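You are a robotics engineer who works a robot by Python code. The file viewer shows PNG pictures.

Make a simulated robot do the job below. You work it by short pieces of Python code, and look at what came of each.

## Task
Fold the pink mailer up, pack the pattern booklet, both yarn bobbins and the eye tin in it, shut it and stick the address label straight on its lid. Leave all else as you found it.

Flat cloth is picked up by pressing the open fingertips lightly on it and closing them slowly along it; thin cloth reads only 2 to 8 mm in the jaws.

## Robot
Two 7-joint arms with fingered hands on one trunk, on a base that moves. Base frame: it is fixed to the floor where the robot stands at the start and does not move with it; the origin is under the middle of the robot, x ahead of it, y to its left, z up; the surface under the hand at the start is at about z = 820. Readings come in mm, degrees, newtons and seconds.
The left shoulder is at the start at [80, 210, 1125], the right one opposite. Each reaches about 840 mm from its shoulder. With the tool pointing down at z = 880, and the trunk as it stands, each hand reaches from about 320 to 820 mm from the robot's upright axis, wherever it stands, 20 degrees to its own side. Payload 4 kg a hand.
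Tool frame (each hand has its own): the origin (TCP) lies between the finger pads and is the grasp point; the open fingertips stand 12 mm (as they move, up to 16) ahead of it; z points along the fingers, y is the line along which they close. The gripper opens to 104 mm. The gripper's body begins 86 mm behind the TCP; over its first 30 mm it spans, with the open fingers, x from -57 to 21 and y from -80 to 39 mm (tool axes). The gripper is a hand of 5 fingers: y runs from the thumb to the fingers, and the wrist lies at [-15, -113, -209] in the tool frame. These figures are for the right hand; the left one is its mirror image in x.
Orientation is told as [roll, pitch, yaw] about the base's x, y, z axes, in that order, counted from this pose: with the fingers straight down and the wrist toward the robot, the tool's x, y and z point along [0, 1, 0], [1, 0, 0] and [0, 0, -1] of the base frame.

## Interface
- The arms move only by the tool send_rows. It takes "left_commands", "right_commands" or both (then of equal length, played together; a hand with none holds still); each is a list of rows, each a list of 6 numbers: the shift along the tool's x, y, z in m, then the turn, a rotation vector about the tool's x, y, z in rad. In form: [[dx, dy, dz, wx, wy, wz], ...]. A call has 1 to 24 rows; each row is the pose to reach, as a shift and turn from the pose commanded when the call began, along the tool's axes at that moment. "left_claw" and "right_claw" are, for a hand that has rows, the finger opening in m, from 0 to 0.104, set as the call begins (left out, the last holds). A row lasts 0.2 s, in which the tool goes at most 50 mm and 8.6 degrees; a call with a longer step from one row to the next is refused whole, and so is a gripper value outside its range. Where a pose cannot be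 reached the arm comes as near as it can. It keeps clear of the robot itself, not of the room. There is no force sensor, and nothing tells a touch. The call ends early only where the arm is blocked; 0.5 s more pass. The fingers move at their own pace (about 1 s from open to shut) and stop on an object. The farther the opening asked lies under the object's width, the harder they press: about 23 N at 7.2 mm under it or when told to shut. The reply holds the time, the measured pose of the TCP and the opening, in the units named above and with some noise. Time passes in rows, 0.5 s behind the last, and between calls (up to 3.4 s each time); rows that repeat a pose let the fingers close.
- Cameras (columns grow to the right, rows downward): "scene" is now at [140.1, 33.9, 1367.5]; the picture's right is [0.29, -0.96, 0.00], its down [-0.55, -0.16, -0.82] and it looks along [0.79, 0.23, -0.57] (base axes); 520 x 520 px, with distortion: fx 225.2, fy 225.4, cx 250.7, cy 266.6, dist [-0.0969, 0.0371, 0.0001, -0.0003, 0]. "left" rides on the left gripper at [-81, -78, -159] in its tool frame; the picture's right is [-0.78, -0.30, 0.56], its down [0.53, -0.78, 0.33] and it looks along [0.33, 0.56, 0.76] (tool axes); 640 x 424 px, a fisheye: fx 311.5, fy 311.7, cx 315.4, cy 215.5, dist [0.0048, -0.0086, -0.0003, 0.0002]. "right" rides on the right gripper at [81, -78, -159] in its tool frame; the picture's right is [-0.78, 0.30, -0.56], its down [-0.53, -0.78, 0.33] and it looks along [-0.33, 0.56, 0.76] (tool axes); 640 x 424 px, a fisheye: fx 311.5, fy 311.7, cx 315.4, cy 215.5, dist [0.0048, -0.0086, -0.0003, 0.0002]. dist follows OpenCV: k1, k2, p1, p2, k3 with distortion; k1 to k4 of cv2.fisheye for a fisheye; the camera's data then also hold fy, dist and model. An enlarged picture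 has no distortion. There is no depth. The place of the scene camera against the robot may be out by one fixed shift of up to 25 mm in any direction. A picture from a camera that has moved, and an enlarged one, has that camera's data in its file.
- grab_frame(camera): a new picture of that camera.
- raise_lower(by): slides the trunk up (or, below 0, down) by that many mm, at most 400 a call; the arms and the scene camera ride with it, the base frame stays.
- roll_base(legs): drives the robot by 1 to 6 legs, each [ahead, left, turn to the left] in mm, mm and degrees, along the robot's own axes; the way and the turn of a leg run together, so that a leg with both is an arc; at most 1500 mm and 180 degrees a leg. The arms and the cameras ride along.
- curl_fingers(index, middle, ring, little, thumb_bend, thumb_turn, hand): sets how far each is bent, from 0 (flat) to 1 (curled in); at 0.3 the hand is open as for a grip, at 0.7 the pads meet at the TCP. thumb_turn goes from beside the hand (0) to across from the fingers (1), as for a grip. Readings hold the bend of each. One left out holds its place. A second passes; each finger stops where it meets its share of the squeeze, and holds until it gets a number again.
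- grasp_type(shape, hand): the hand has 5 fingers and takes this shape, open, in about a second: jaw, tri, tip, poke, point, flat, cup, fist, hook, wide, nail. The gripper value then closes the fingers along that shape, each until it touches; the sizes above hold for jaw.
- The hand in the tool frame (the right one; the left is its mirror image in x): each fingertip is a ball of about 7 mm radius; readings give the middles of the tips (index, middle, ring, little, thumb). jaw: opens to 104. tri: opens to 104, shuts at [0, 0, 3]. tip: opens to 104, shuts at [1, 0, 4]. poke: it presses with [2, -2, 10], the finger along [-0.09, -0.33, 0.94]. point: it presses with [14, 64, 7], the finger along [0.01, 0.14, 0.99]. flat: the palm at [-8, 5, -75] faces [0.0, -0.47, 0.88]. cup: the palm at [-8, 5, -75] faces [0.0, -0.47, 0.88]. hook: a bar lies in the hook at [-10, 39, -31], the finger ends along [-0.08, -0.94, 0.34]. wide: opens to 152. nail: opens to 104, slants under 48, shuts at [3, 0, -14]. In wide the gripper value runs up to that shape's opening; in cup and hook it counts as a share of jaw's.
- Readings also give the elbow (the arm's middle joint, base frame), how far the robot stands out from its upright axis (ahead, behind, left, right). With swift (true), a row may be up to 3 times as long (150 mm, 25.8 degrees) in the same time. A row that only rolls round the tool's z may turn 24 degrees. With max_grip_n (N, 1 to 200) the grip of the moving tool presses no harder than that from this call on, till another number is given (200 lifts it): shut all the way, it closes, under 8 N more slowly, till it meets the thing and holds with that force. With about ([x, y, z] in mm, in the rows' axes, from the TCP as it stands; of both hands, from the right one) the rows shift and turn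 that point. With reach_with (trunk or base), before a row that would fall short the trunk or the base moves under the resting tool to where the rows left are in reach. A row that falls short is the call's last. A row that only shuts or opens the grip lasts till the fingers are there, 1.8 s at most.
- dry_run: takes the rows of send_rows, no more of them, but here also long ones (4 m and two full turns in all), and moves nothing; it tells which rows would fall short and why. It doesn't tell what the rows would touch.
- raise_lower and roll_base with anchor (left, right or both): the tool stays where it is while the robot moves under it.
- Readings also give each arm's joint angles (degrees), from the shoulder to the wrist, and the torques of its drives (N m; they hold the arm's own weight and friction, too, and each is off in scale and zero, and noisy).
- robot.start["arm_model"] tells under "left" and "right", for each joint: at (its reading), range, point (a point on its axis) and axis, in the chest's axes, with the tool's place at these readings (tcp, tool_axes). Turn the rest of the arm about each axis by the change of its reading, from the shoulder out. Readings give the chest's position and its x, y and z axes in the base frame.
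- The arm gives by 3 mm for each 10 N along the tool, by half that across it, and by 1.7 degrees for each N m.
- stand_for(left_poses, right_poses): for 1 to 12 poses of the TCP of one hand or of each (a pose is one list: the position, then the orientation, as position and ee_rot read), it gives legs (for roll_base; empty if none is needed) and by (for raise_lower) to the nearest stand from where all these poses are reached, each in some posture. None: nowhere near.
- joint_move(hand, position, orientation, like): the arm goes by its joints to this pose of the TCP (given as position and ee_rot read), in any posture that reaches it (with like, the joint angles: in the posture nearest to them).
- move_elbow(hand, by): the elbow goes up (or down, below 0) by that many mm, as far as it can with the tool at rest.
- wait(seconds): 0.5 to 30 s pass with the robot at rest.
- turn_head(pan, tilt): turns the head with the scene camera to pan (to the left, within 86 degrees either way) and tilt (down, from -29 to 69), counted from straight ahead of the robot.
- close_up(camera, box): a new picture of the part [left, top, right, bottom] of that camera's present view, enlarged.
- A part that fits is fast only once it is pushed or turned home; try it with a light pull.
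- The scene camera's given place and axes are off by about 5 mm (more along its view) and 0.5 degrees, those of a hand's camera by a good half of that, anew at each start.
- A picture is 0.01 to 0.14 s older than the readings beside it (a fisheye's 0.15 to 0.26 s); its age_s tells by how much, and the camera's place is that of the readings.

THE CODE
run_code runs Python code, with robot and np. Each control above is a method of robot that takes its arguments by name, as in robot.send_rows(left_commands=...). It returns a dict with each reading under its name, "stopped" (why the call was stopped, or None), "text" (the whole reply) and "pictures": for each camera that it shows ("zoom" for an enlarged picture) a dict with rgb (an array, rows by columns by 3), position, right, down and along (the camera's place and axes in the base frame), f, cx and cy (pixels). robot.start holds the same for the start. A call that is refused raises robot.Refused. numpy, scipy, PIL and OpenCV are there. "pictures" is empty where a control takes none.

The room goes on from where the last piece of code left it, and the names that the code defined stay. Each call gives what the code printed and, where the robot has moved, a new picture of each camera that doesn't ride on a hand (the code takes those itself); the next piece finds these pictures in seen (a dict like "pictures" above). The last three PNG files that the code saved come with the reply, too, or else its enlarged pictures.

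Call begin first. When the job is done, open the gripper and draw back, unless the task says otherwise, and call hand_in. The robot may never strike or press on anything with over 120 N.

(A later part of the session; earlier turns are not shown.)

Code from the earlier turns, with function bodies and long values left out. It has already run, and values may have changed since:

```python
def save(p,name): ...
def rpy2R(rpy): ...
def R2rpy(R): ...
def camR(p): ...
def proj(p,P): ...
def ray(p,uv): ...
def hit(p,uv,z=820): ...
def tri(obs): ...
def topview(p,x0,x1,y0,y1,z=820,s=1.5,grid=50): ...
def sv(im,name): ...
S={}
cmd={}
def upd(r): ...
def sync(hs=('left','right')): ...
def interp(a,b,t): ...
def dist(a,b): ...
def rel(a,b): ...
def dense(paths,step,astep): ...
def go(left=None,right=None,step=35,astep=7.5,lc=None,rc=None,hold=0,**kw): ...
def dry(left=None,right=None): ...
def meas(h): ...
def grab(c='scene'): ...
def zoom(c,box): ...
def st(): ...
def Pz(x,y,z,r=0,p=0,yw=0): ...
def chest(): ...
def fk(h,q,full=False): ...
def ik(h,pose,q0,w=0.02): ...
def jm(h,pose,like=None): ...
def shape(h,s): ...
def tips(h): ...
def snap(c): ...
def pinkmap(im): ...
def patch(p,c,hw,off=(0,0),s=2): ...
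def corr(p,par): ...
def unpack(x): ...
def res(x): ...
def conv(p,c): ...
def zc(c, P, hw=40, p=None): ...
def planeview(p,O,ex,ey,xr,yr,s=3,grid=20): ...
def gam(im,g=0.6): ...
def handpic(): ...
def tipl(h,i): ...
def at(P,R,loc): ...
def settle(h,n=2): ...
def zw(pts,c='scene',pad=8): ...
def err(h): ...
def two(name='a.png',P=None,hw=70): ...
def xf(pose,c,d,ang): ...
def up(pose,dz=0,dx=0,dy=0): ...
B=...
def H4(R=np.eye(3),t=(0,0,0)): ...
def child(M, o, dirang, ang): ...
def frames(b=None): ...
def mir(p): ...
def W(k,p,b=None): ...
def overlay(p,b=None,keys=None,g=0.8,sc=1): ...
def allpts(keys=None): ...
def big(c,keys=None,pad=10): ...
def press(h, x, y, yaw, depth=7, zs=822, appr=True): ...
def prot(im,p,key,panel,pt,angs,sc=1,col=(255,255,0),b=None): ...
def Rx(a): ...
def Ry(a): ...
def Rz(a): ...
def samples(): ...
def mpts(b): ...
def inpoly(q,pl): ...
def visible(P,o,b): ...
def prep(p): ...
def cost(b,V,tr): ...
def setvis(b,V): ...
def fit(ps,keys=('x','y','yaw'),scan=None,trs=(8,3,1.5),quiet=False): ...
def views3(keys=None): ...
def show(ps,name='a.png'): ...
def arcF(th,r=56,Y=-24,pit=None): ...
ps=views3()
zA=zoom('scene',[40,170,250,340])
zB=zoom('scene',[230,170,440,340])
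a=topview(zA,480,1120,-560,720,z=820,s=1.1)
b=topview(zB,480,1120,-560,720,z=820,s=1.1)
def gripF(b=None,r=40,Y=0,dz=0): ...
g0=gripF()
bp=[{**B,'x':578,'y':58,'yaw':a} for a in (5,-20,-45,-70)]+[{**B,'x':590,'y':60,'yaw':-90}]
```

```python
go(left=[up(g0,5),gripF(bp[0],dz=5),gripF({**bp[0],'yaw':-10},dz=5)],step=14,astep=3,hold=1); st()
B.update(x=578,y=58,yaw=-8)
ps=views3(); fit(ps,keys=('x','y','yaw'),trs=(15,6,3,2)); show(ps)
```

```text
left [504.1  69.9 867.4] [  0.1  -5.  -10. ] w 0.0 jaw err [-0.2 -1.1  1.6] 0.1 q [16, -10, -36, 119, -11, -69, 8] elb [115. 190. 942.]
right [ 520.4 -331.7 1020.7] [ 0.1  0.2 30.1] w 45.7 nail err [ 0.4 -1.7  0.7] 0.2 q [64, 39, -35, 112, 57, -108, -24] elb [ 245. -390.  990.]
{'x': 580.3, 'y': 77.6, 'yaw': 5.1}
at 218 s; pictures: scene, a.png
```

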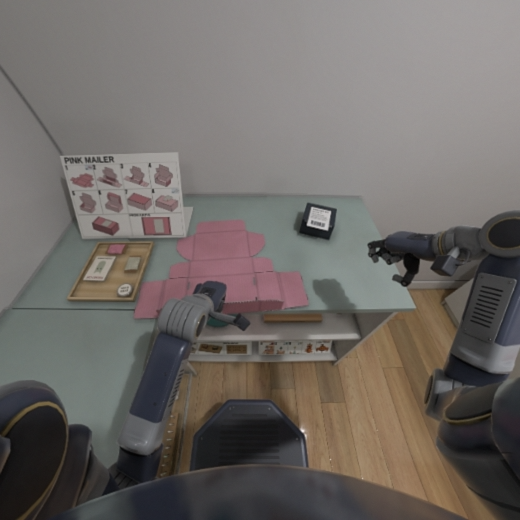

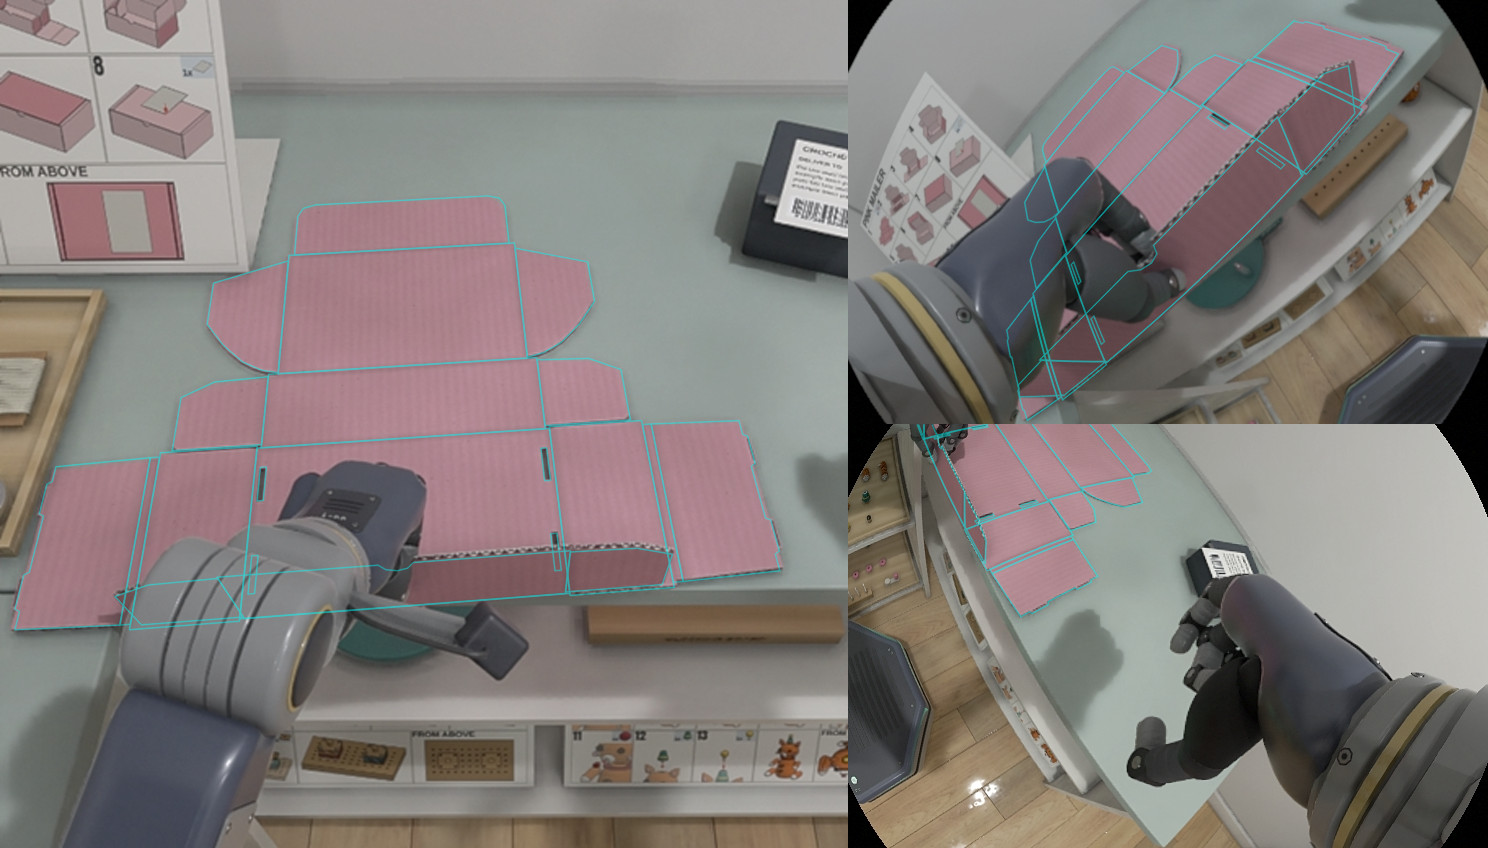

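```python
shape('right','poke')
go(left=gripF(bp[0],dz=1),step=8,astep=3,hold=1)
B.update(x=578,y=58,yaw=5)
ps=views3(); fit(ps,trs=(10,4,2))
PK=np.array([3,4,5.])
def pk(P,yaw,pit=0): return at(P,rpy2R([0,pit,yaw]),PK)
def rdrag(b,dz=0): return pk(W('base',(185,-50,8+dz),b),45)
b0=dict(B)
bs=[{**b0,'x':578,'y':58,'yaw':a} for a in np.arange(0,-46,-5)]
print(dry(right=[rdrag(b0,60),rdrag(b0,-6)]+[rdrag(b,-6) for b in bs],left=[cmd['left']]*2+[gripF(b,dz=1) for b in bs]))
go(right=[rdrag(b0,90),rdrag(b0,25)]); go(right=rdrag(b0,-6),step=8,hold=1); print(err('right'))
go(right=[rdrag(b,-6) for b in bs],left=[gripF(b,dz=1) for b in bs],step=12,hold=1); st()
B.update(x=578,y=58,yaw=-42)
ps=views3(); fit(ps,trs=(15,6,3,2)); show(ps)
```

```text
{'x': 577.8, 'y': 62.6, 'yaw': 10.4}
every row is in reach
left fingertips at the last pose, as now bent (base frame): [[504.0, 175.0, 858.0], [515.0, 189.0, 858.0], [522.0, 203.0, 863.0], [530.0, 216.0, 875.0], [498.0, 186.0, 858.0]]
right fingertips at the last pose, as now bent (base frame): [[680.0, -17.0, 824.0], [687.0, -27.0, 874.0], [698.0, -39.0, 882.0], [708.0, -48.0, 889.0], [675.0, -17.0, 868.0]]
[-0.87967267  1.44331507  5.5       ]
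left [525.3 110.4 861.1] [ -0.   -5.1 -45.1] w 0.0 jaw err [ 0.2 -0.5 -0.7] 0.1 q [26, 2, -22, 110, 31, -82, -45] elb [166. 198. 932.]
right [ 673.6 -112.   830.1] [ 0.2 -0.1 45. ] w 0.1 poke err [0.8 1.1 2.1] 0.2 q [26, 37, -50, 71, 44, -63, -28] elb [ 325. -316.  986.]
{'x': 585.7, 'y': 67.7, 'yaw': -34.5}
at 232 s; pictures: scene, a.png
```

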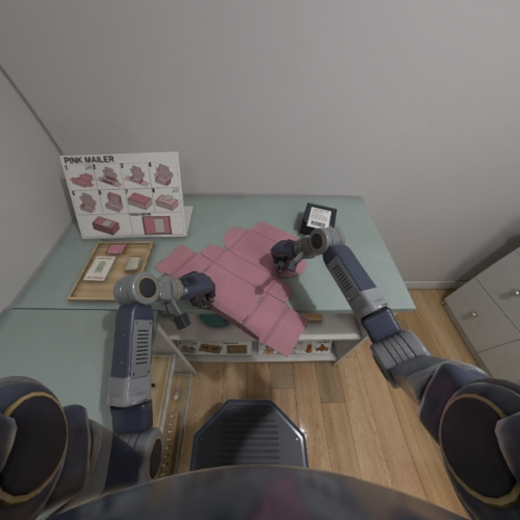

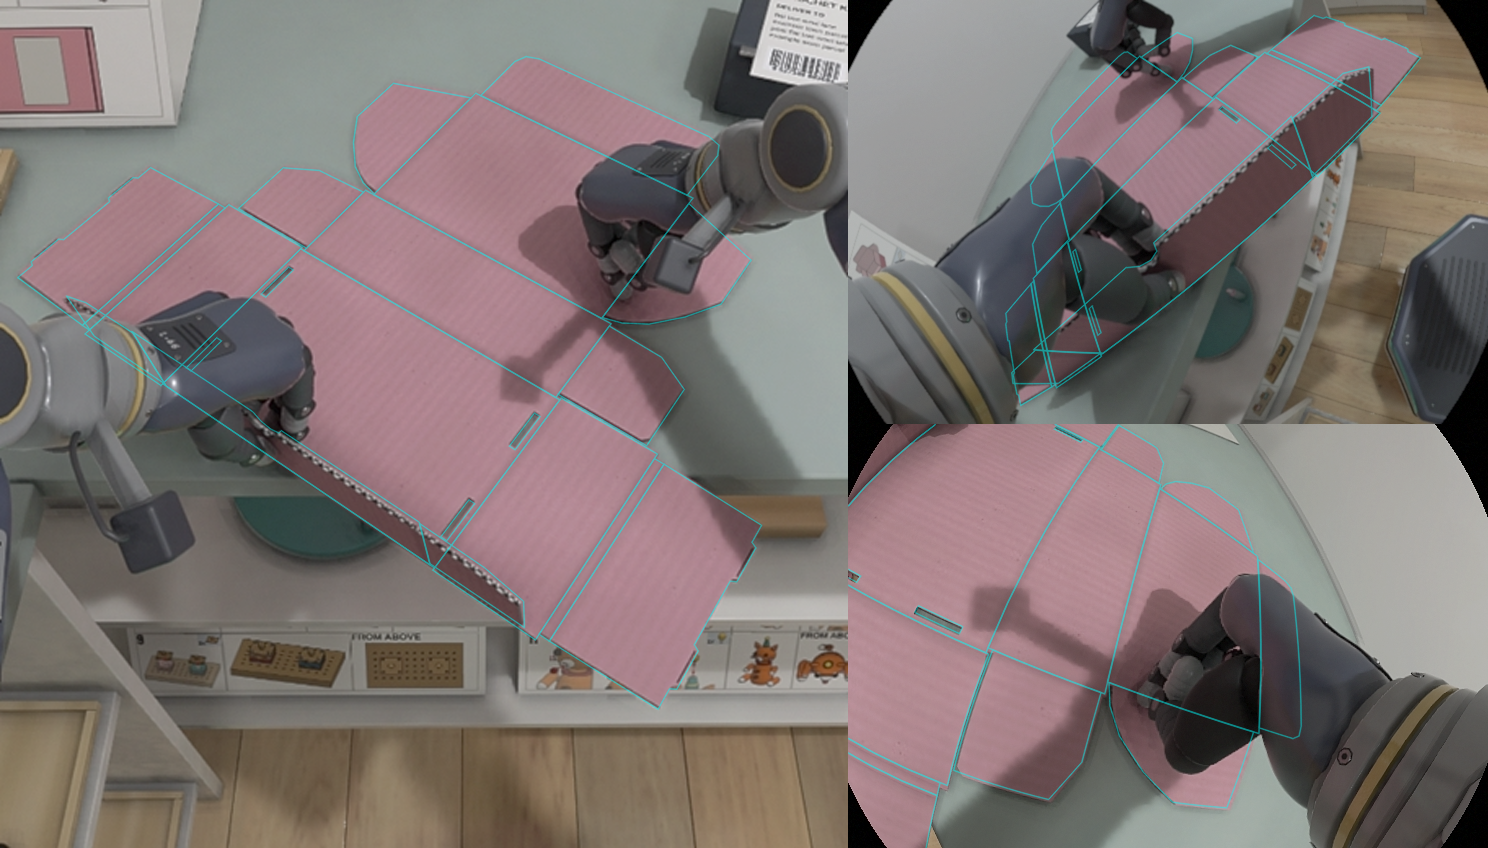

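```python
def rdrag(b,dz=0): return pk(W('base',(200,25,8+dz),b),45)
b0=dict(B)
loc=np.linalg.inv(frames()['F'])@np.r_[meas('left')[0],1]; print(loc)
def gl(b,lag): return (W('F',loc[:3],b),Rz(b['yaw']-lag)@rpy2R([0,-5,0]))
go(right=[up(meas('right'),25)],step=12); go(right=[rdrag(b0,22)]); go(right=rdrag(b0,-9),step=8,hold=1); print(err('right'))
bs=[{**b0,'x':b0['x']+(588-b0['x'])*t,'y':b0['y']+(62-b0['y'])*t,'yaw':b0['yaw']+(-92-b0['yaw'])*t} for t in np.linspace(0,1,13)[1:]]
go(right=[rdrag(b,-9) for b in bs],left=[gl(b,10*(1-(i+1)/12)) for i,b in enumerate(bs)],step=12,hold=1); st()
B.update(x=588,y=62,yaw=-88)
ps=views3(); fit(ps,trs=(15,6,3,2)); show(ps)
```

```text
[40.17853011 -0.85987241  0.87897646  1.        ]
[2.83211907 0.6700891  7.6       ]
left [590.9 135.1 861.4] [  0.1  -5.2 -91.9] w 0.0 jaw err [-0.6 -0.8  0.3] 0.2 q [24, 35, -23, 70, 56, -101, -84] elb [319. 265. 973.]
right [ 607.3 -142.6  833.7] [-0.1 -0.7 44.7] w 0.1 poke err [2.  1.1 8.7] 0.8 q [40, 24, -52, 88, 39, -70, -33] elb [ 250. -309.  958.]
{'x': 588.3, 'y': 62.7, 'yaw': -90.2}
at 243 s; pictures: scene, a.png
```

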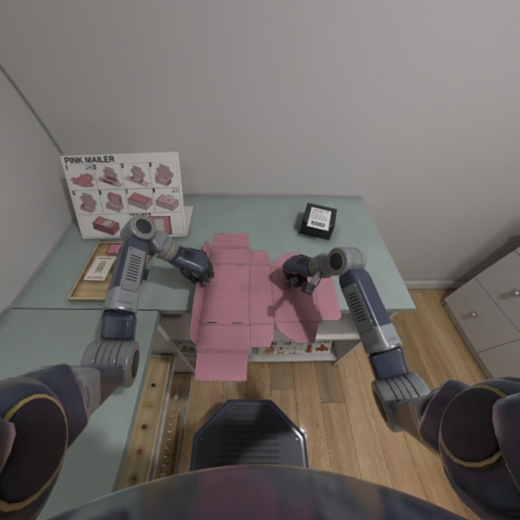

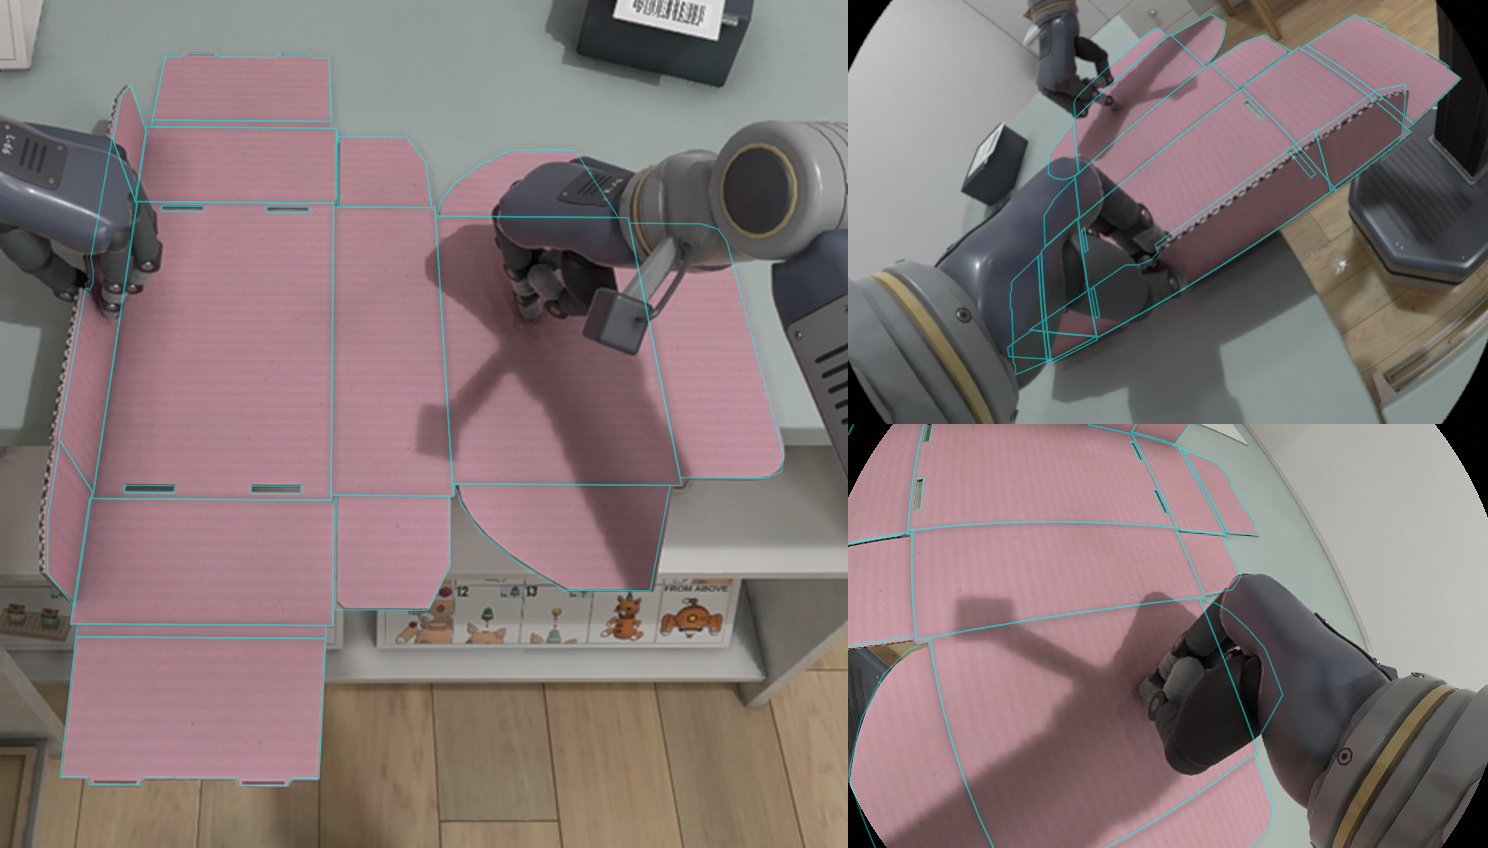

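```python
go(right=[up(meas('right'),40)],step=12); go(right=up(cmd['right'],60,60,-160))
go(lc=60,hold=2); go(left=up(cmd['left'],90),step=20); go(left=up(cmd['left'],0,80,40))
r=upd(robot.roll_base(legs=[[-120,0,0]])); print(r['stopped'],S['robot x, y, heading']); upd(robot.wait(seconds=1)); sync()
upd(robot.turn_head(pan=0,tilt=48))
shape('right','point'); PT=tipl('right',0); print(S['right_fingertips'])
ps=views3(); fit(ps); show(ps)
def unit(v): v=np.array(v,float); return v/np.linalg.norm(v)
FT=unit([0,0.45,0.89]); NT=np.array([0,FT[2],-FT[1]])
def Rfn(f,n):
    f=unit(f); n=np.array(n,float); n=unit(n-f*(n@f))
    return np.array([np.cross(n,f),n,f]).T@np.array([np.cross(NT,FT),NT,FT])
def arcB(th,r=55,Y=None,off=8):
    b={**B,'Bk':th}; M=frames(b)['Bk']; nin=M[:3,2]; Yh=M[:3,1]
    if Y is None: Y=np.interp(th,[10,60],[-84,-55])
    al=np.radians(np.interp(th,[0,90],[10,30]))
    f=Rz(np.interp(th,[0,60],[20,0]))@(np.cos(al)*Yh+np.sin(al)*nin)
    return at(W('Bk',(r,Y,-off),b),Rfn(f,(0,0,1)),PT)
pre=[up(arcB(0),150,-140,-150),up(arcB(0),-25,-140,-60),up(arcB(0),-20)]
for p in pre+[arcB(t) for t in (0,30,60,90,130)]: print(np.round(p[0]),np.round(R2rpy(p[1])),np.round(p[0]+p[1]@[-15,-113,-209]),np.round(p[0]+p[1]@[81,-78,-159]))
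print(dry(right=pre+[arcB(t) for t in (0,30,60,90,130)])); st()
```

```text
None [-16.0, -14.7, 7.9]
[[12.4, 59.2, 2.2], [-10.1, -8.3, -55.3], [-24.7, -9.3, -57.8], [-37.5, -10.4, -62.0], [18.6, 33.1, -26.8]]
{'x': 590.2, 'y': 60.9, 'yaw': -89.6}
[ 353. -234.  907.] [ -0. -73.  20.] [ 140. -329.  859.] [ 161. -219.  878.]
[ 353. -144.  732.] [ -0. -73.  20.] [ 140. -239.  684.] [ 161. -129.  703.]
[493. -84. 737.] [ -0. -73.  20.] [ 280. -179.  689.] [301. -69. 708.]
[493. -84. 757.] [ -0. -73.  20.] [ 280. -179.  709.] [301. -69. 728.]
[509. -79. 784.] [ -0. -78.  19.] [ 297. -167.  719.] [320. -58. 742.]
[524. -63. 808.] [ -0. -75.  21.] [ 313. -160.  755.] [332. -49. 775.]
[517. -44. 824.] [  0. -63.  30.] [ 320. -177.  818.] [324. -64. 826.]
[501. -11. 828.] [  0. -44.  24.] [ 300. -118.  899.] [315.  -6. 887.]
right hand would fall short: row 3, 4, 5, 6 (row 3: joint 1 at its end (1 is at the shoulder); short by 59.0 mm and 0.0 degrees; another posture of the arm reaches the last pose; with reach_with the robot looks for a place from which the rows are in reach)
right fingertips at the last pose, as now bent (base frame): [[527.0, 94.0, 870.0], [464.0, 27.0, 863.0], [470.0, 13.0, 863.0], [474.0, 1.0, 866.0], [490.0, 78.0, 871.0]]
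left [552.9 176.3 951.4] [ -0.1  -5.  -92. ] w 60.9 jaw err [ 0.1 -0.  -0.1] 0.0 q [22, 57, -22, 50, 63, -105, -85] elb [ 281.  293. 1056.]
right [ 548.4 -302.4  930.7] [ 0.2 -0.7 44.8] w 0.1 point err [-0.  -0.1  0.1] 0.0 q [45, 47, -39, 73, 58, -84, -46] elb [ 197. -381. 1019.]
at 256 s; pictures: scene, a.png
```

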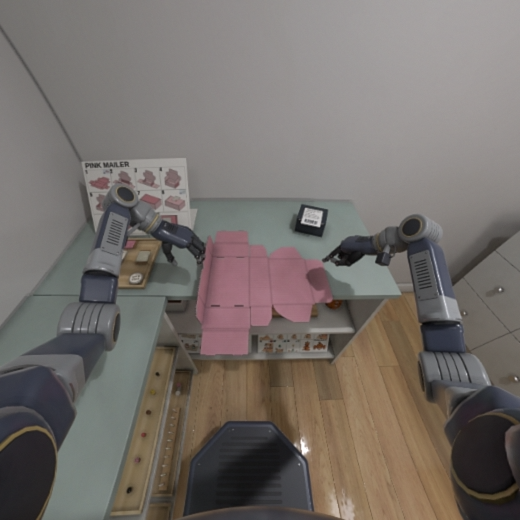

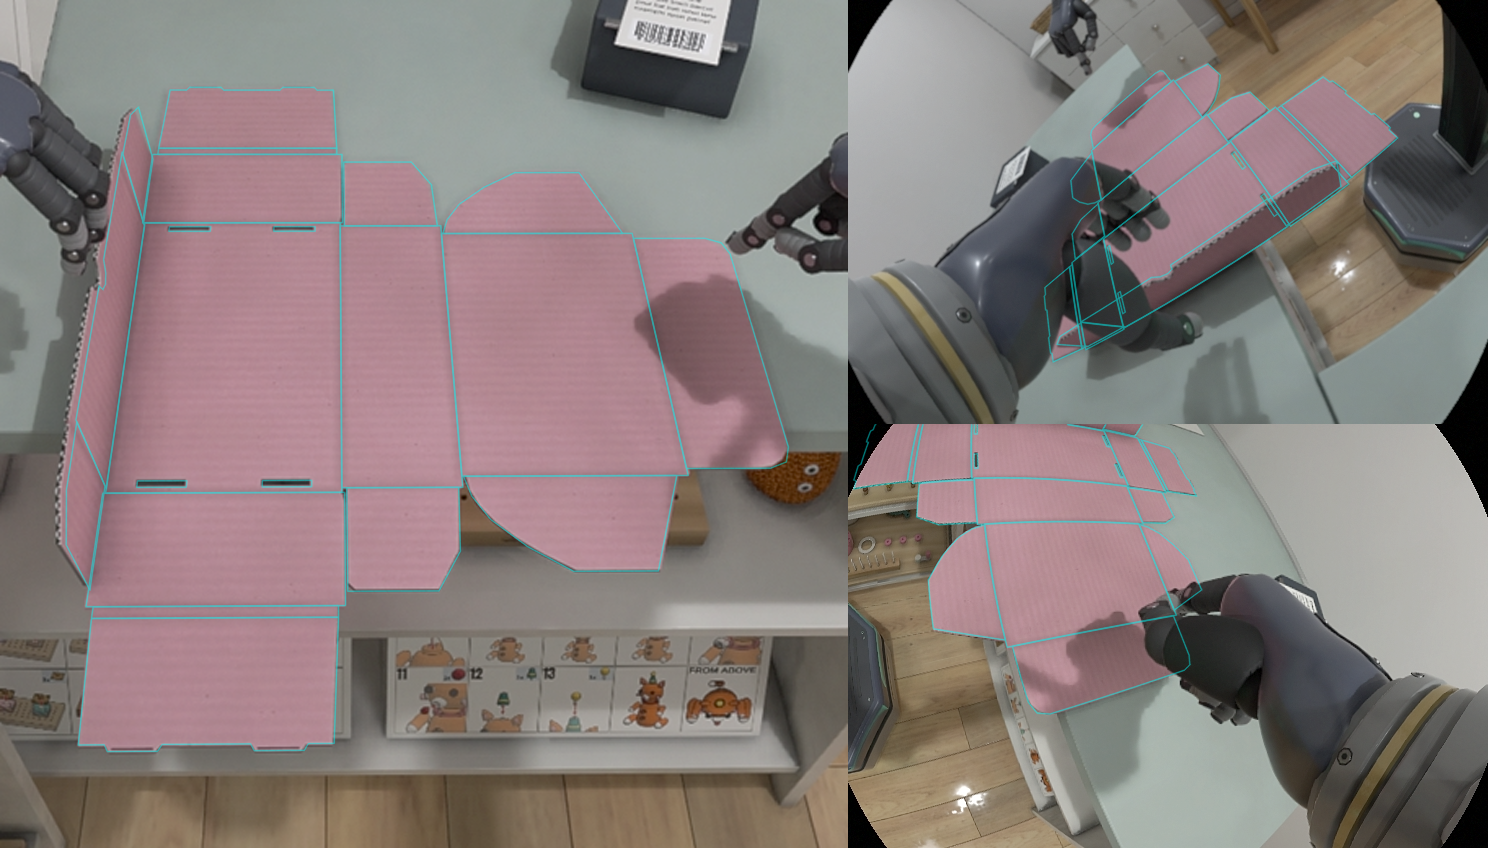

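```python
def arcB(th,r=55,Y=None,off=8):
    b={**B,'Bk':th}; M=frames(b)['Bk']; nin=M[:3,2]; Yh=M[:3,1]
    if Y is None: Y=np.interp(th,[10,60],[-84,-55])
    al=np.radians(np.interp(th,[0,90],[5,30]))
    f=Rz(np.interp(th,[0,60],[22,8]))@(np.cos(al)*Yh+np.sin(al)*nin)
    return at(W('Bk',(r,Y,-off),b),Rfn(f,(0,0,1)),PT)
def chain(h,poses,q0,pr=True):
    q=np.array(q0,float); out=[]
    for p in poses:
        q,e=ik(h,p,q,w=0.03); out.append((q,e))
        if pr: print(np.round(q).astype(int).tolist(),round(e,1),np.round(fk(h,q,True)[2][3]).tolist())
    return out
pre=[up(arcB(0),150,-120,-150),up(arcB(0),60,-120,-100),up(arcB(0),-20,-120,-50),up(arcB(0),-15)]
for q0 in ([30,40,-40,80,60,-60,-40],[80,25,-70,70,-100,50,100],[-40,20,60,70,0,30,0]):
    print(); chain('right',([arcB(t) for t in (130,90,60,30,0)]+pre[::-1]),q0)
print(dry(right=pre+[arcB(t) for t in (0,30,60,90,130)]))
```

```text
[29, -2, -44, 81, 94, -17, -98] 0.1 [32.0, -226.0, 934.0]
[24, 6, -34, 59, 140, -48, -141] 0.1 [69.0, -242.0, 933.0]
[-1, 9, -11, 42, 164, -62, -165] 0.1 [86.0, -229.0, 934.0]
[-20, 8, 13, 36, 164, -69, -170] 0.1 [78.0, -215.0, 933.0]
[-20, 3, 12, 41, 164, -62, -169] 0.0 [56.0, -223.0, 933.0]
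[-19, 6, 13, 34, 162, -66, -170] 0.0 [70.0, -218.0, 933.0]
[-17, -14, 11, 48, 164, -73, -168] 0.0 [-30.0, -248.0, 947.0]
[-20, -26, 20, 73, 160, -62, -156] 0.0 [-83.0, -269.0, 972.0]
[-25, -36, 31, 93, 158, -53, -142] 0.0 [-116.0, -295.0, 1000.0]

[72, -10, -76, 81, -96, 26, 81] 0.0 [24.0, -178.0, 939.0]
[42, 8, -57, 59, -32, 46, 36] 0.1 [72.0, -259.0, 935.0]
[23, 11, -47, 42, -1, 62, 10] 0.1 [94.0, -256.0, 936.0]
[20, 9, -45, 36, 5, 68, 4] 0.0 [88.0, -251.0, 935.0]
[27, 4, -43, 41, -7, 62, 8] 0.0 [59.0, -241.0, 933.0]
[22, 7, -43, 34, 0, 66, 5] 0.0 [77.0, -247.0, 934.0]
[15, -14, -3, 48, -35, 76, 19] 0.0 [-27.0, -203.0, 946.0]
[12, -23, 9, 73, -43, 69, 37] 0.0 [-70.0, -194.0, 964.0]
[9, -27, 21, 93, -50, 64, 56] 0.0 [-89.0, -195.0, 974.0]

[-62, -2, 44, 81, -81, 15, 80] 0.3 [36.0, -241.0, 934.0]
[-50, 8, 56, 59, -60, 54, 46] 0.0 [67.0, -191.0, 935.0]
[-50, 14, 65, 42, -48, 68, 25] 0.0 [87.0, -165.0, 940.0]
[-53, 13, 69, 36, -42, 73, 17] 0.0 [82.0, -166.0, 939.0]
[-65, 7, 70, 41, -32, 64, 16] 0.0 [55.0, -192.0, 935.0]
[-54, 10, 68, 34, -41, 69, 16] 0.0 [73.0, -178.0, 937.0]
[-37, -16, 19, 48, -3, 72, 6] 0.1 [-23.0, -280.0, 949.0]
[-38, -30, 24, 73, -3, 60, 14] 0.0 [-75.0, -319.0, 981.0]
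[-41, -42, 33, 93, -2, 51, 23] 0.0 [-109.0, -355.0, 1021.0]
every row is in reach
right fingertips at the last pose, as now bent (base frame): [[527.0, 94.0, 870.0], [474.0, 19.0, 863.0], [481.0, 6.0, 863.0], [487.0, -5.0, 866.0], [493.0, 73.0, 871.0]]
at 256 s; pictures: scene
```

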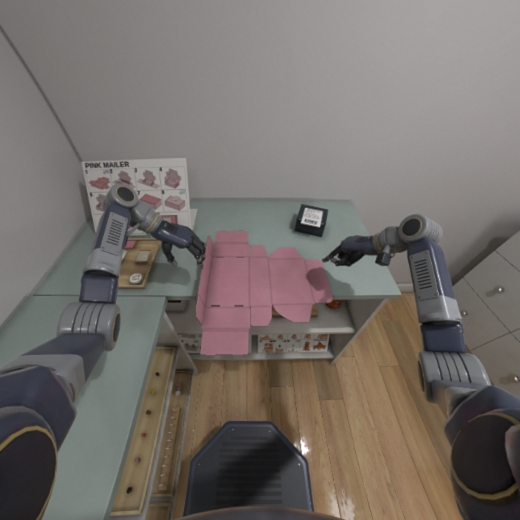

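```python
go(lc=90,hold=2,max_grip_n=200); print(S['left_fingertips'])
LI=tipl('left',0)
def hl(dz): return at(W('base',(-33,-48,8+dz)),Rz(B['yaw'])@rpy2R([0,3,0]),LI)
go(left=[hl(110),hl(20)],step=20,hold=1); go(left=hl(-4),step=8,hold=1); print(err('left'),np.round(tips('left'),1))
go(left=hl(-13),step=5,hold=1); print(err('left'),np.round(tips('left'),1),S['left_joint torques'])
ok=go(right=[up(cmd['right'],30,-120)]+pre[:3],step=30); st()
ps=views3(); fit(ps); show(ps)
```

```text
[[-5.7, 51.9, 3.7], [11.2, 52.4, 4.6], [27.0, 51.4, 0.3], [42.7, 52.4, -16.7], [-0.7, -53.0, 3.4]]
[-0.67633174 -0.04010913  3.78883459] [[541.   93.5 829.6]
 [556.8  94.7 830.3]
 [573.7  93.9 833.1]
 [589.4  92.3 850.1]
 [545.9 198.3 833.7]]
[-0.43331493 -1.18507325 13.08883459] [[541.7  91.2 830.7]
 [557.5  94.6 831.6]
 [573.9  92.7 835.2]
 [589.3  91.5 852.4]
 [546.2 197.1 832.6]] [-0.75, 5.14, -1.65, -1.13, -2.21, 1.39, -0.06]
left [546.3 145.2 833.1] [  0.8   0.4 -90. ] w 90.6 jaw err [-1.  -0.1 10.7] 2.8 q [18, 48, -26, 46, 55, -90, -89] elb [ 259.  268. 1018.]
right [ 368.1 -136.3  737.4] [ -0.  -68.3  22.1] w 0.1 point err [-1.4  0.3 -1.5] 0.3 q [88, -20, -27, 47, 97, -94, -151] elb [  48. -107.  957.]
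{'x': 590.7, 'y': 61.2, 'yaw': -89.5}
at 267 s; pictures: scene, a.png
```

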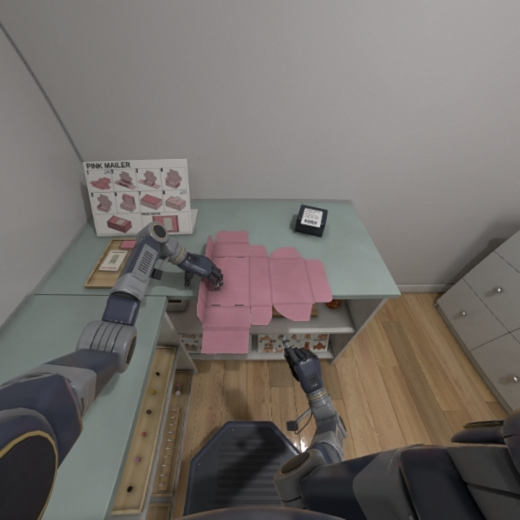

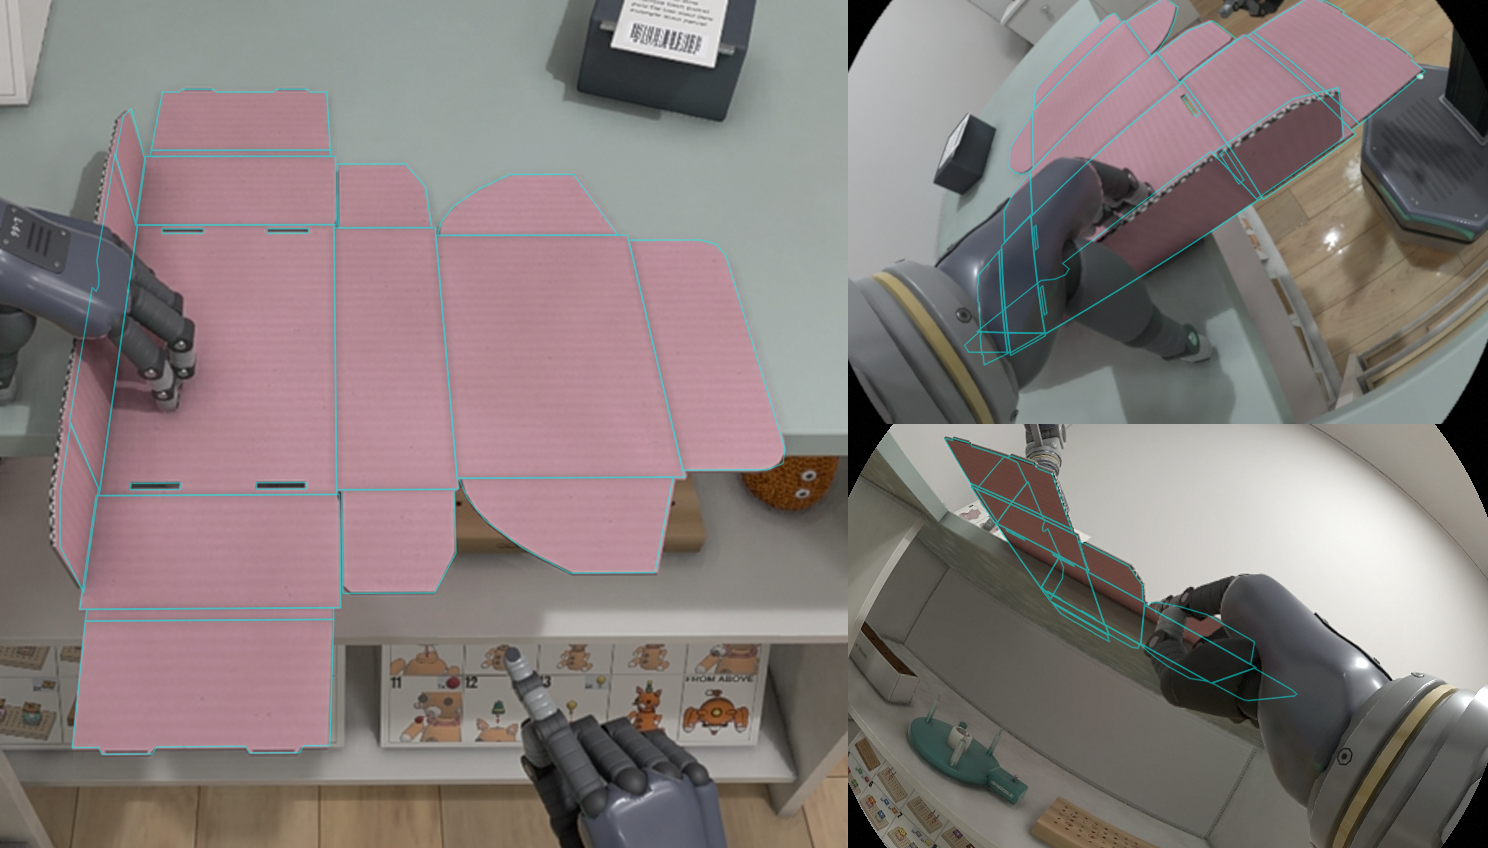

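```python
print(dry(right=[pre[3]]+[arcB(t) for t in (0,20,40,60,80,100,115,130)]))
ok=go(right=[pre[3]],step=20,hold=1); st(); print(tips('right')[0])
if ok: ok=go(right=[arcB(t) for t in range(0,51,5)],step=9,hold=1); st(); print(tips('right')[0],W('Bk',(55,-60,-8),{**B,'Bk':50}))
B['Bk']=48
ps=views3(); fit(ps,scan={'Bk':(30,60),'lid':(-20,10)}); show(ps)
```

```text
every row is in reach
right fingertips at the last pose, as now bent (base frame): [[527.0, 95.0, 868.0], [474.0, 18.0, 865.0], [479.0, 3.0, 867.0], [485.0, -8.0, 870.0], [493.0, 71.0, 870.0]]
left [546.5 144.8 833.5] [  0.8   0.4 -90. ] w 90.9 jaw err [-0.8 -0.5 11.1] 2.8 q [18, 48, -27, 46, 56, -90, -89] elb [ 259.  271. 1021.]
right [487.  -86.8 743.6] [ -0.  -68.4  22.1] w 0.1 point err [-2.6 -0.3 -0.3] 0.4 q [-18, 6, 12, 34, 162, -67, -170] elb [  68. -215.  933.]
[504.52118383 -64.7895819  798.29967521]
left [550.5 142.7 839.8] [  1.5  -0.4 -89.4] w 91.2 jaw err [ 3.2 -2.6 17.4] 3.7 q [18, 48, -27, 46, 57, -89, -89] elb [ 260.  268. 1024.]
right [521.5 -74.2 802.4] [  1.4 -75.4  24.2] w 96.0 point err [ 0.8 -3.4  1.1] 0.4 q [-29, 11, 31, 36, 150, -69, -163] elb [  89. -196.  936.]
[531.40794263 -55.26338557 861.27670481] [531.75521526 -52.16920335 857.99014349]
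{'x': 598.5, 'y': 61.7, 'yaw': -88.2, 'Bk': 34.1, 'lid': 9.0}
at 274 s; pictures: scene, a.png
```

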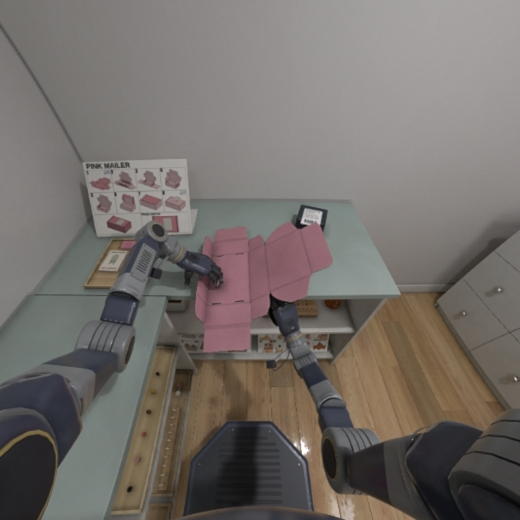

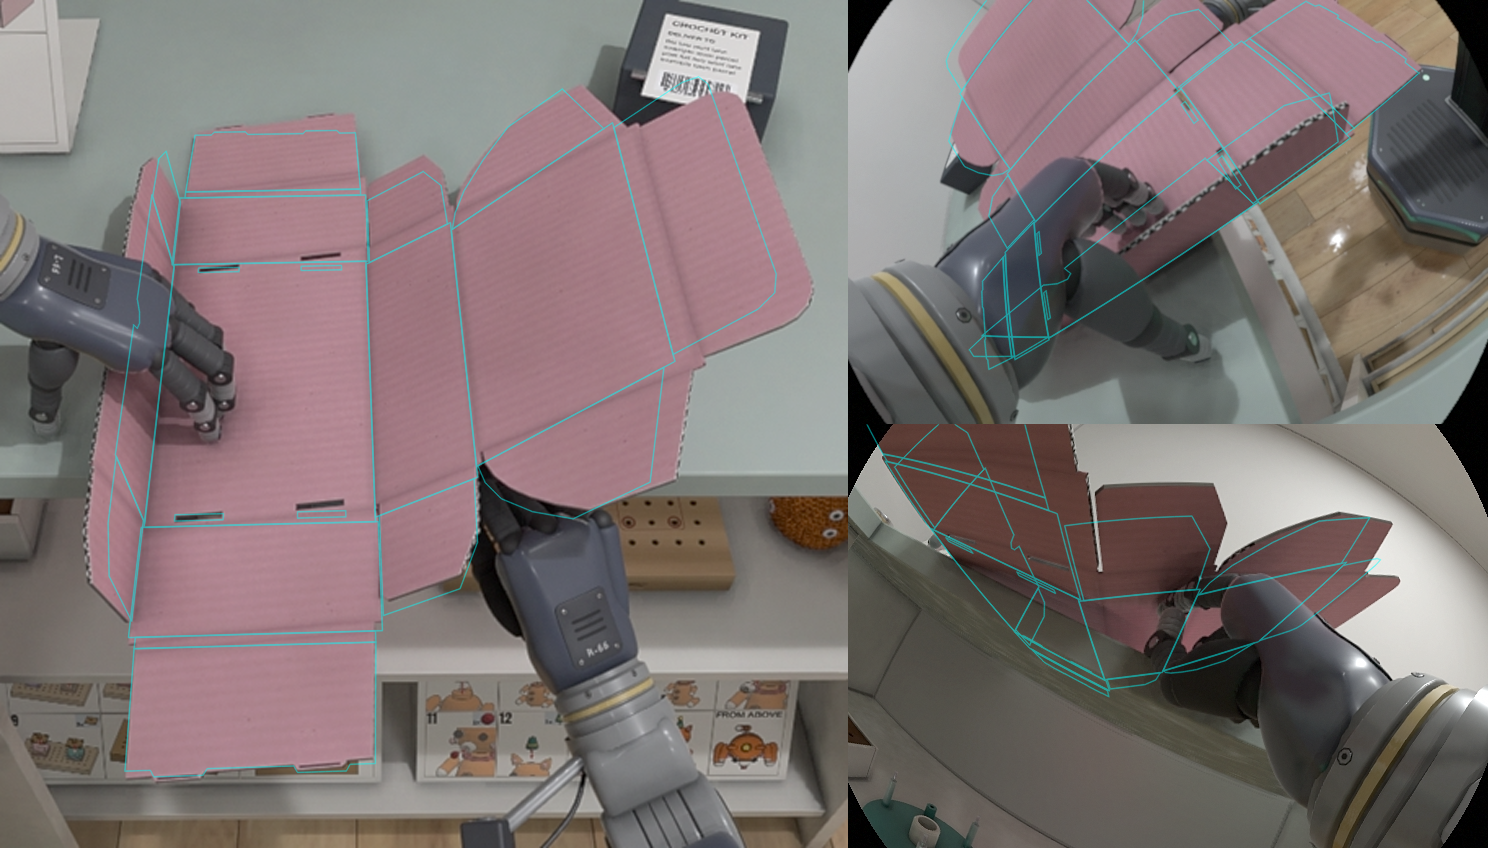

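```python
go(right=[arcB(t) for t in (40,30,20,10,0)]+[up(arcB(0),-8)],step=12,hold=1)
go(left=hl(0),step=8); go(left=hl(14),step=8,lc=104,hold=2); LI=tipl('left',0); print(LI)
B.update(Bk=15,lid=0)
ps=views3(); fit(ps,scan={'Bk':(0,40),'F':(75,95)})
def hl(dz): return at(W('base',(-6,-52,8+dz)),Rz(B['yaw'])@rpy2R([0,4,0]),LI)
go(left=[hl(14)],step=10,hold=1); go(left=hl(-4),step=8,hold=1); print(err('left'),np.round(tips('left'),1))
go(left=hl(-15),step=5,hold=1); print(err('left'),np.round(tips('left'),1),S['left_joint torques']); st()
ps=views3(); fit(ps,scan={'Bk':(0,40)}); show(ps)
```

```text
[-4.8 55.   4. ]
{'x': 596.0, 'y': 59.6, 'yaw': -89.4, 'Bk': 5.5, 'F': 80.4}
[0.13825995 0.21969181 4.27313774] [[544.1  65.2 830.2]
 [560.5  59.6 831.6]
 [577.4  61.4 834.6]
 [591.8  62.3 852.7]
 [547.6 179.2 839. ]]
[ 0.36735945 -1.02429912 12.57313774] [[543.   60.3 829.7]
 [559.3  59.7 830.9]
 [577.5  60.  834. ]
 [591.7  61.5 852.2]
 [548.  178.  834.4]] [-1.23, 4.5, -2.2, -0.97, -2.26, 0.72, -0.08]
left [548.6 118.7 834.4] [  1.1   1.1 -89.2] w 95.3 jaw err [ 0.4 -1.  12.6] 3.1 q [15, 48, -27, 47, 55, -87, -86] elb [ 261.  256. 1018.]
right [502.3 -87.7 758.7] [  0.  -69.8  24.2] w 96.2 point err [0.9 0.5 7.8] 1.7 q [-32, 10, 38, 33, 147, -69, -164] elb [  81. -195.  933.]
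{'x': 595.9, 'y': 60.0, 'yaw': -89.4, 'Bk': 7.3}
at 287 s; pictures: scene, a.png
```

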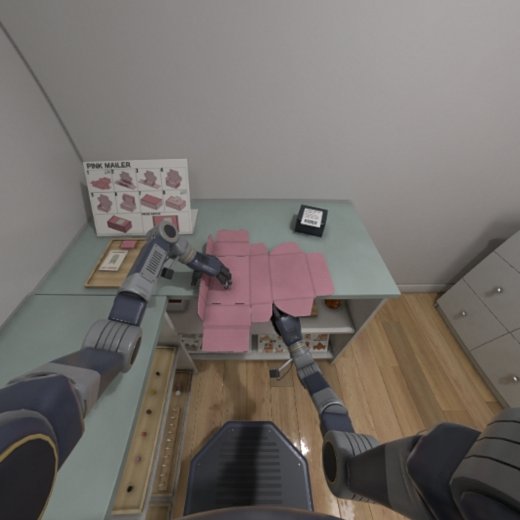

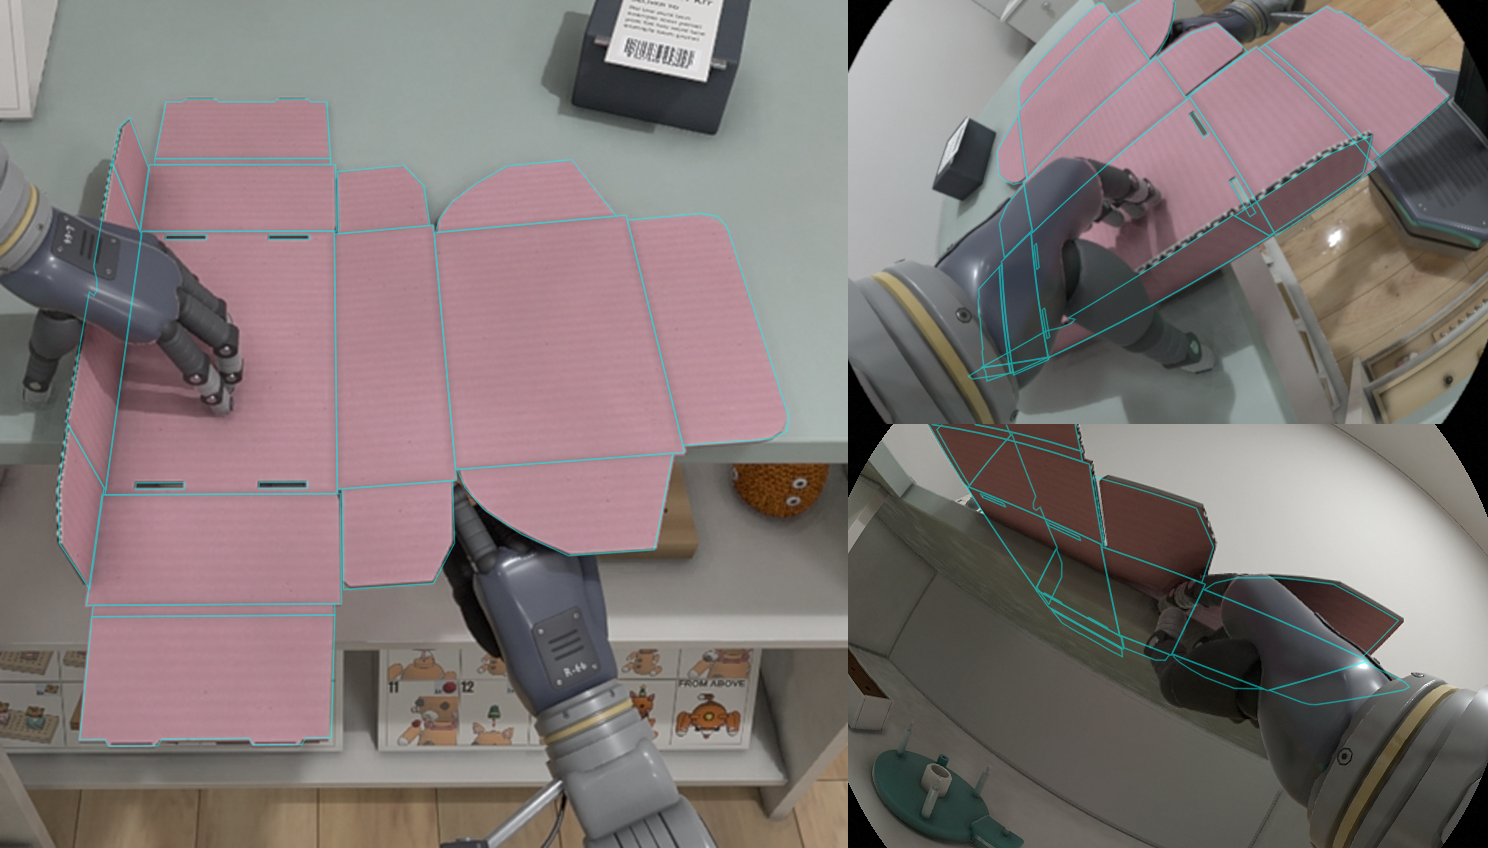

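```python
ok=go(right=[arcB(t,Y=np.interp(t,[15,50],[-80,-58])) for t in range(15,86,5)],step=9,hold=1); st(); print(tips('right')[0],W('Bk',(55,-58,-8),{**B,'Bk':85}))
B['Bk']=80
ps=views3(); fit(ps,scan={'Bk':(60,95),'lid':(-20,10)}); show(ps)
```

```text
left [551.7 116.4 834.7] [  1.3   0.9 -89. ] w 96.1 jaw err [ 3.5 -3.4 12.9] 3.4 q [15, 48, -27, 47, 55, -87, -85] elb [ 260.  256. 1016.]
right [526.8 -53.4 823.9] [  0.5 -66.2  36. ] w 0.2 point err [ 1.7 -3.   1.8] 0.9 q [-37, 8, 41, 54, 128, -56, -140] elb [  75. -198.  936.]
[538.24320726 -26.34565057 885.79918728] [538.75776151 -24.61511628 875.09346245]
{'x': 600.9, 'y': 57.4, 'yaw': -88.0, 'Bk': 89.6, 'lid': -0.6}
at 294 s; pictures: scene, a.png
```

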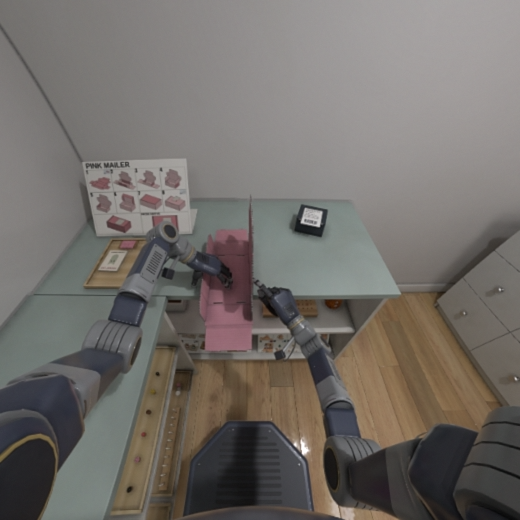

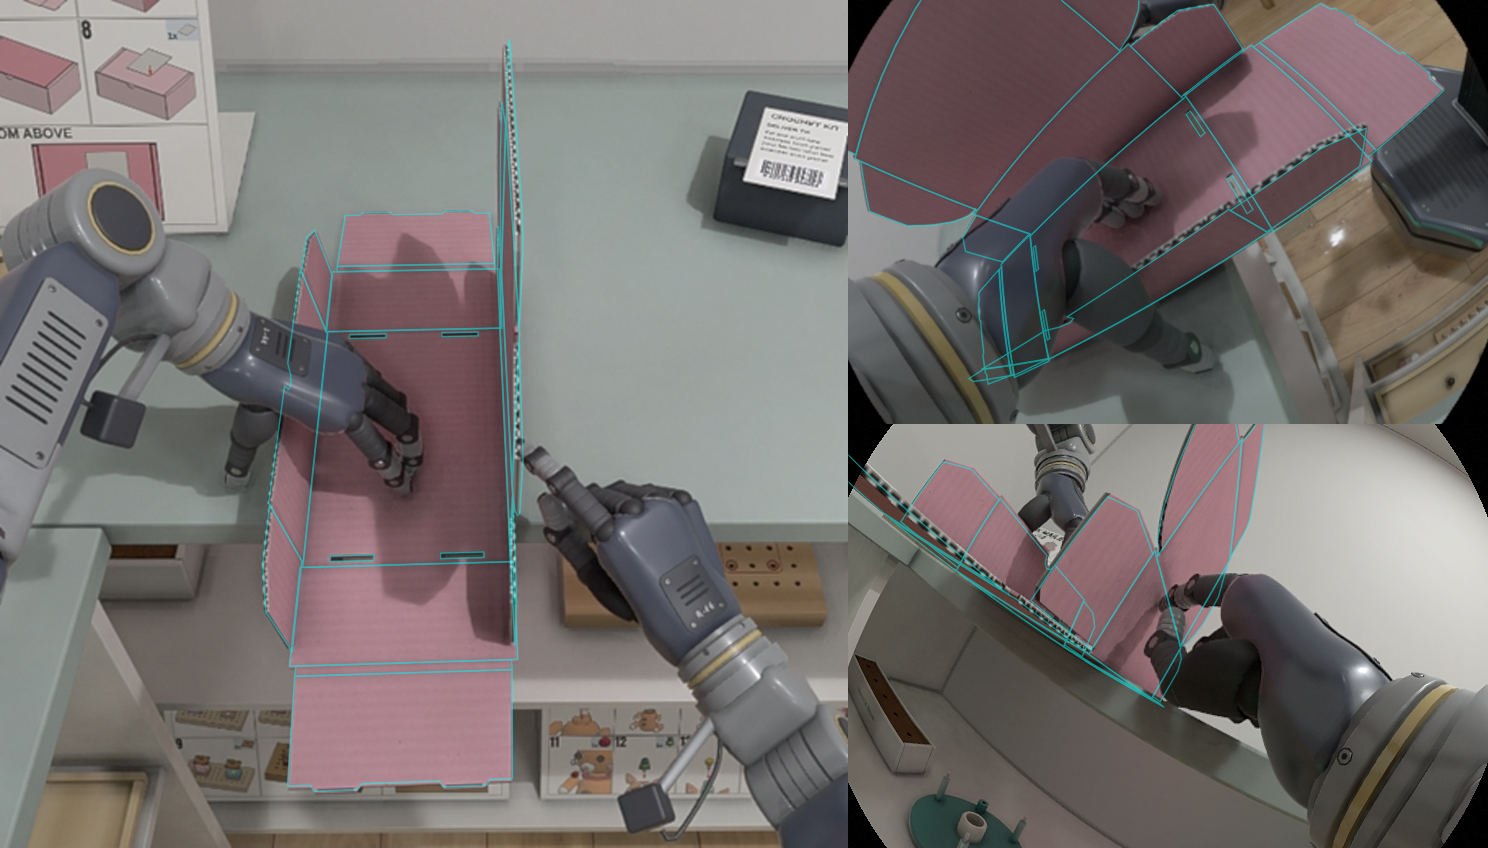

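```python
ok=go(right=[arcB(t,Y=-62,r=53) for t in range(90,121,5)],step=7,hold=1); st(); print(tips('right')[0])
B['Bk']=120
ps=views3(); fit(ps,scan={'Bk':(100,135),'lid':(-10,20)}); show(ps)
```

```text
left [551.5 116.  834.8] [  1.4   0.9 -89. ] w 96.1 jaw err [ 3.3 -3.8 13. ] 3.4 q [15, 48, -27, 48, 55, -87, -85] elb [ 260.  256. 1016.]
right [516.2 -33.5 828.6] [  0.3 -48.9  35.7] w 96.2 point err [ 0.8 -2.8  0.7] 0.7 q [-41, 1, 32, 75, 106, -29, -111] elb [  41. -224.  933.]
[541.3983593    1.78715062 875.32227683]
{'x': 599.5, 'y': 57.2, 'yaw': -88.1, 'Bk': 118.0, 'lid': -0.0}
at 299 s; pictures: scene, a.png
```

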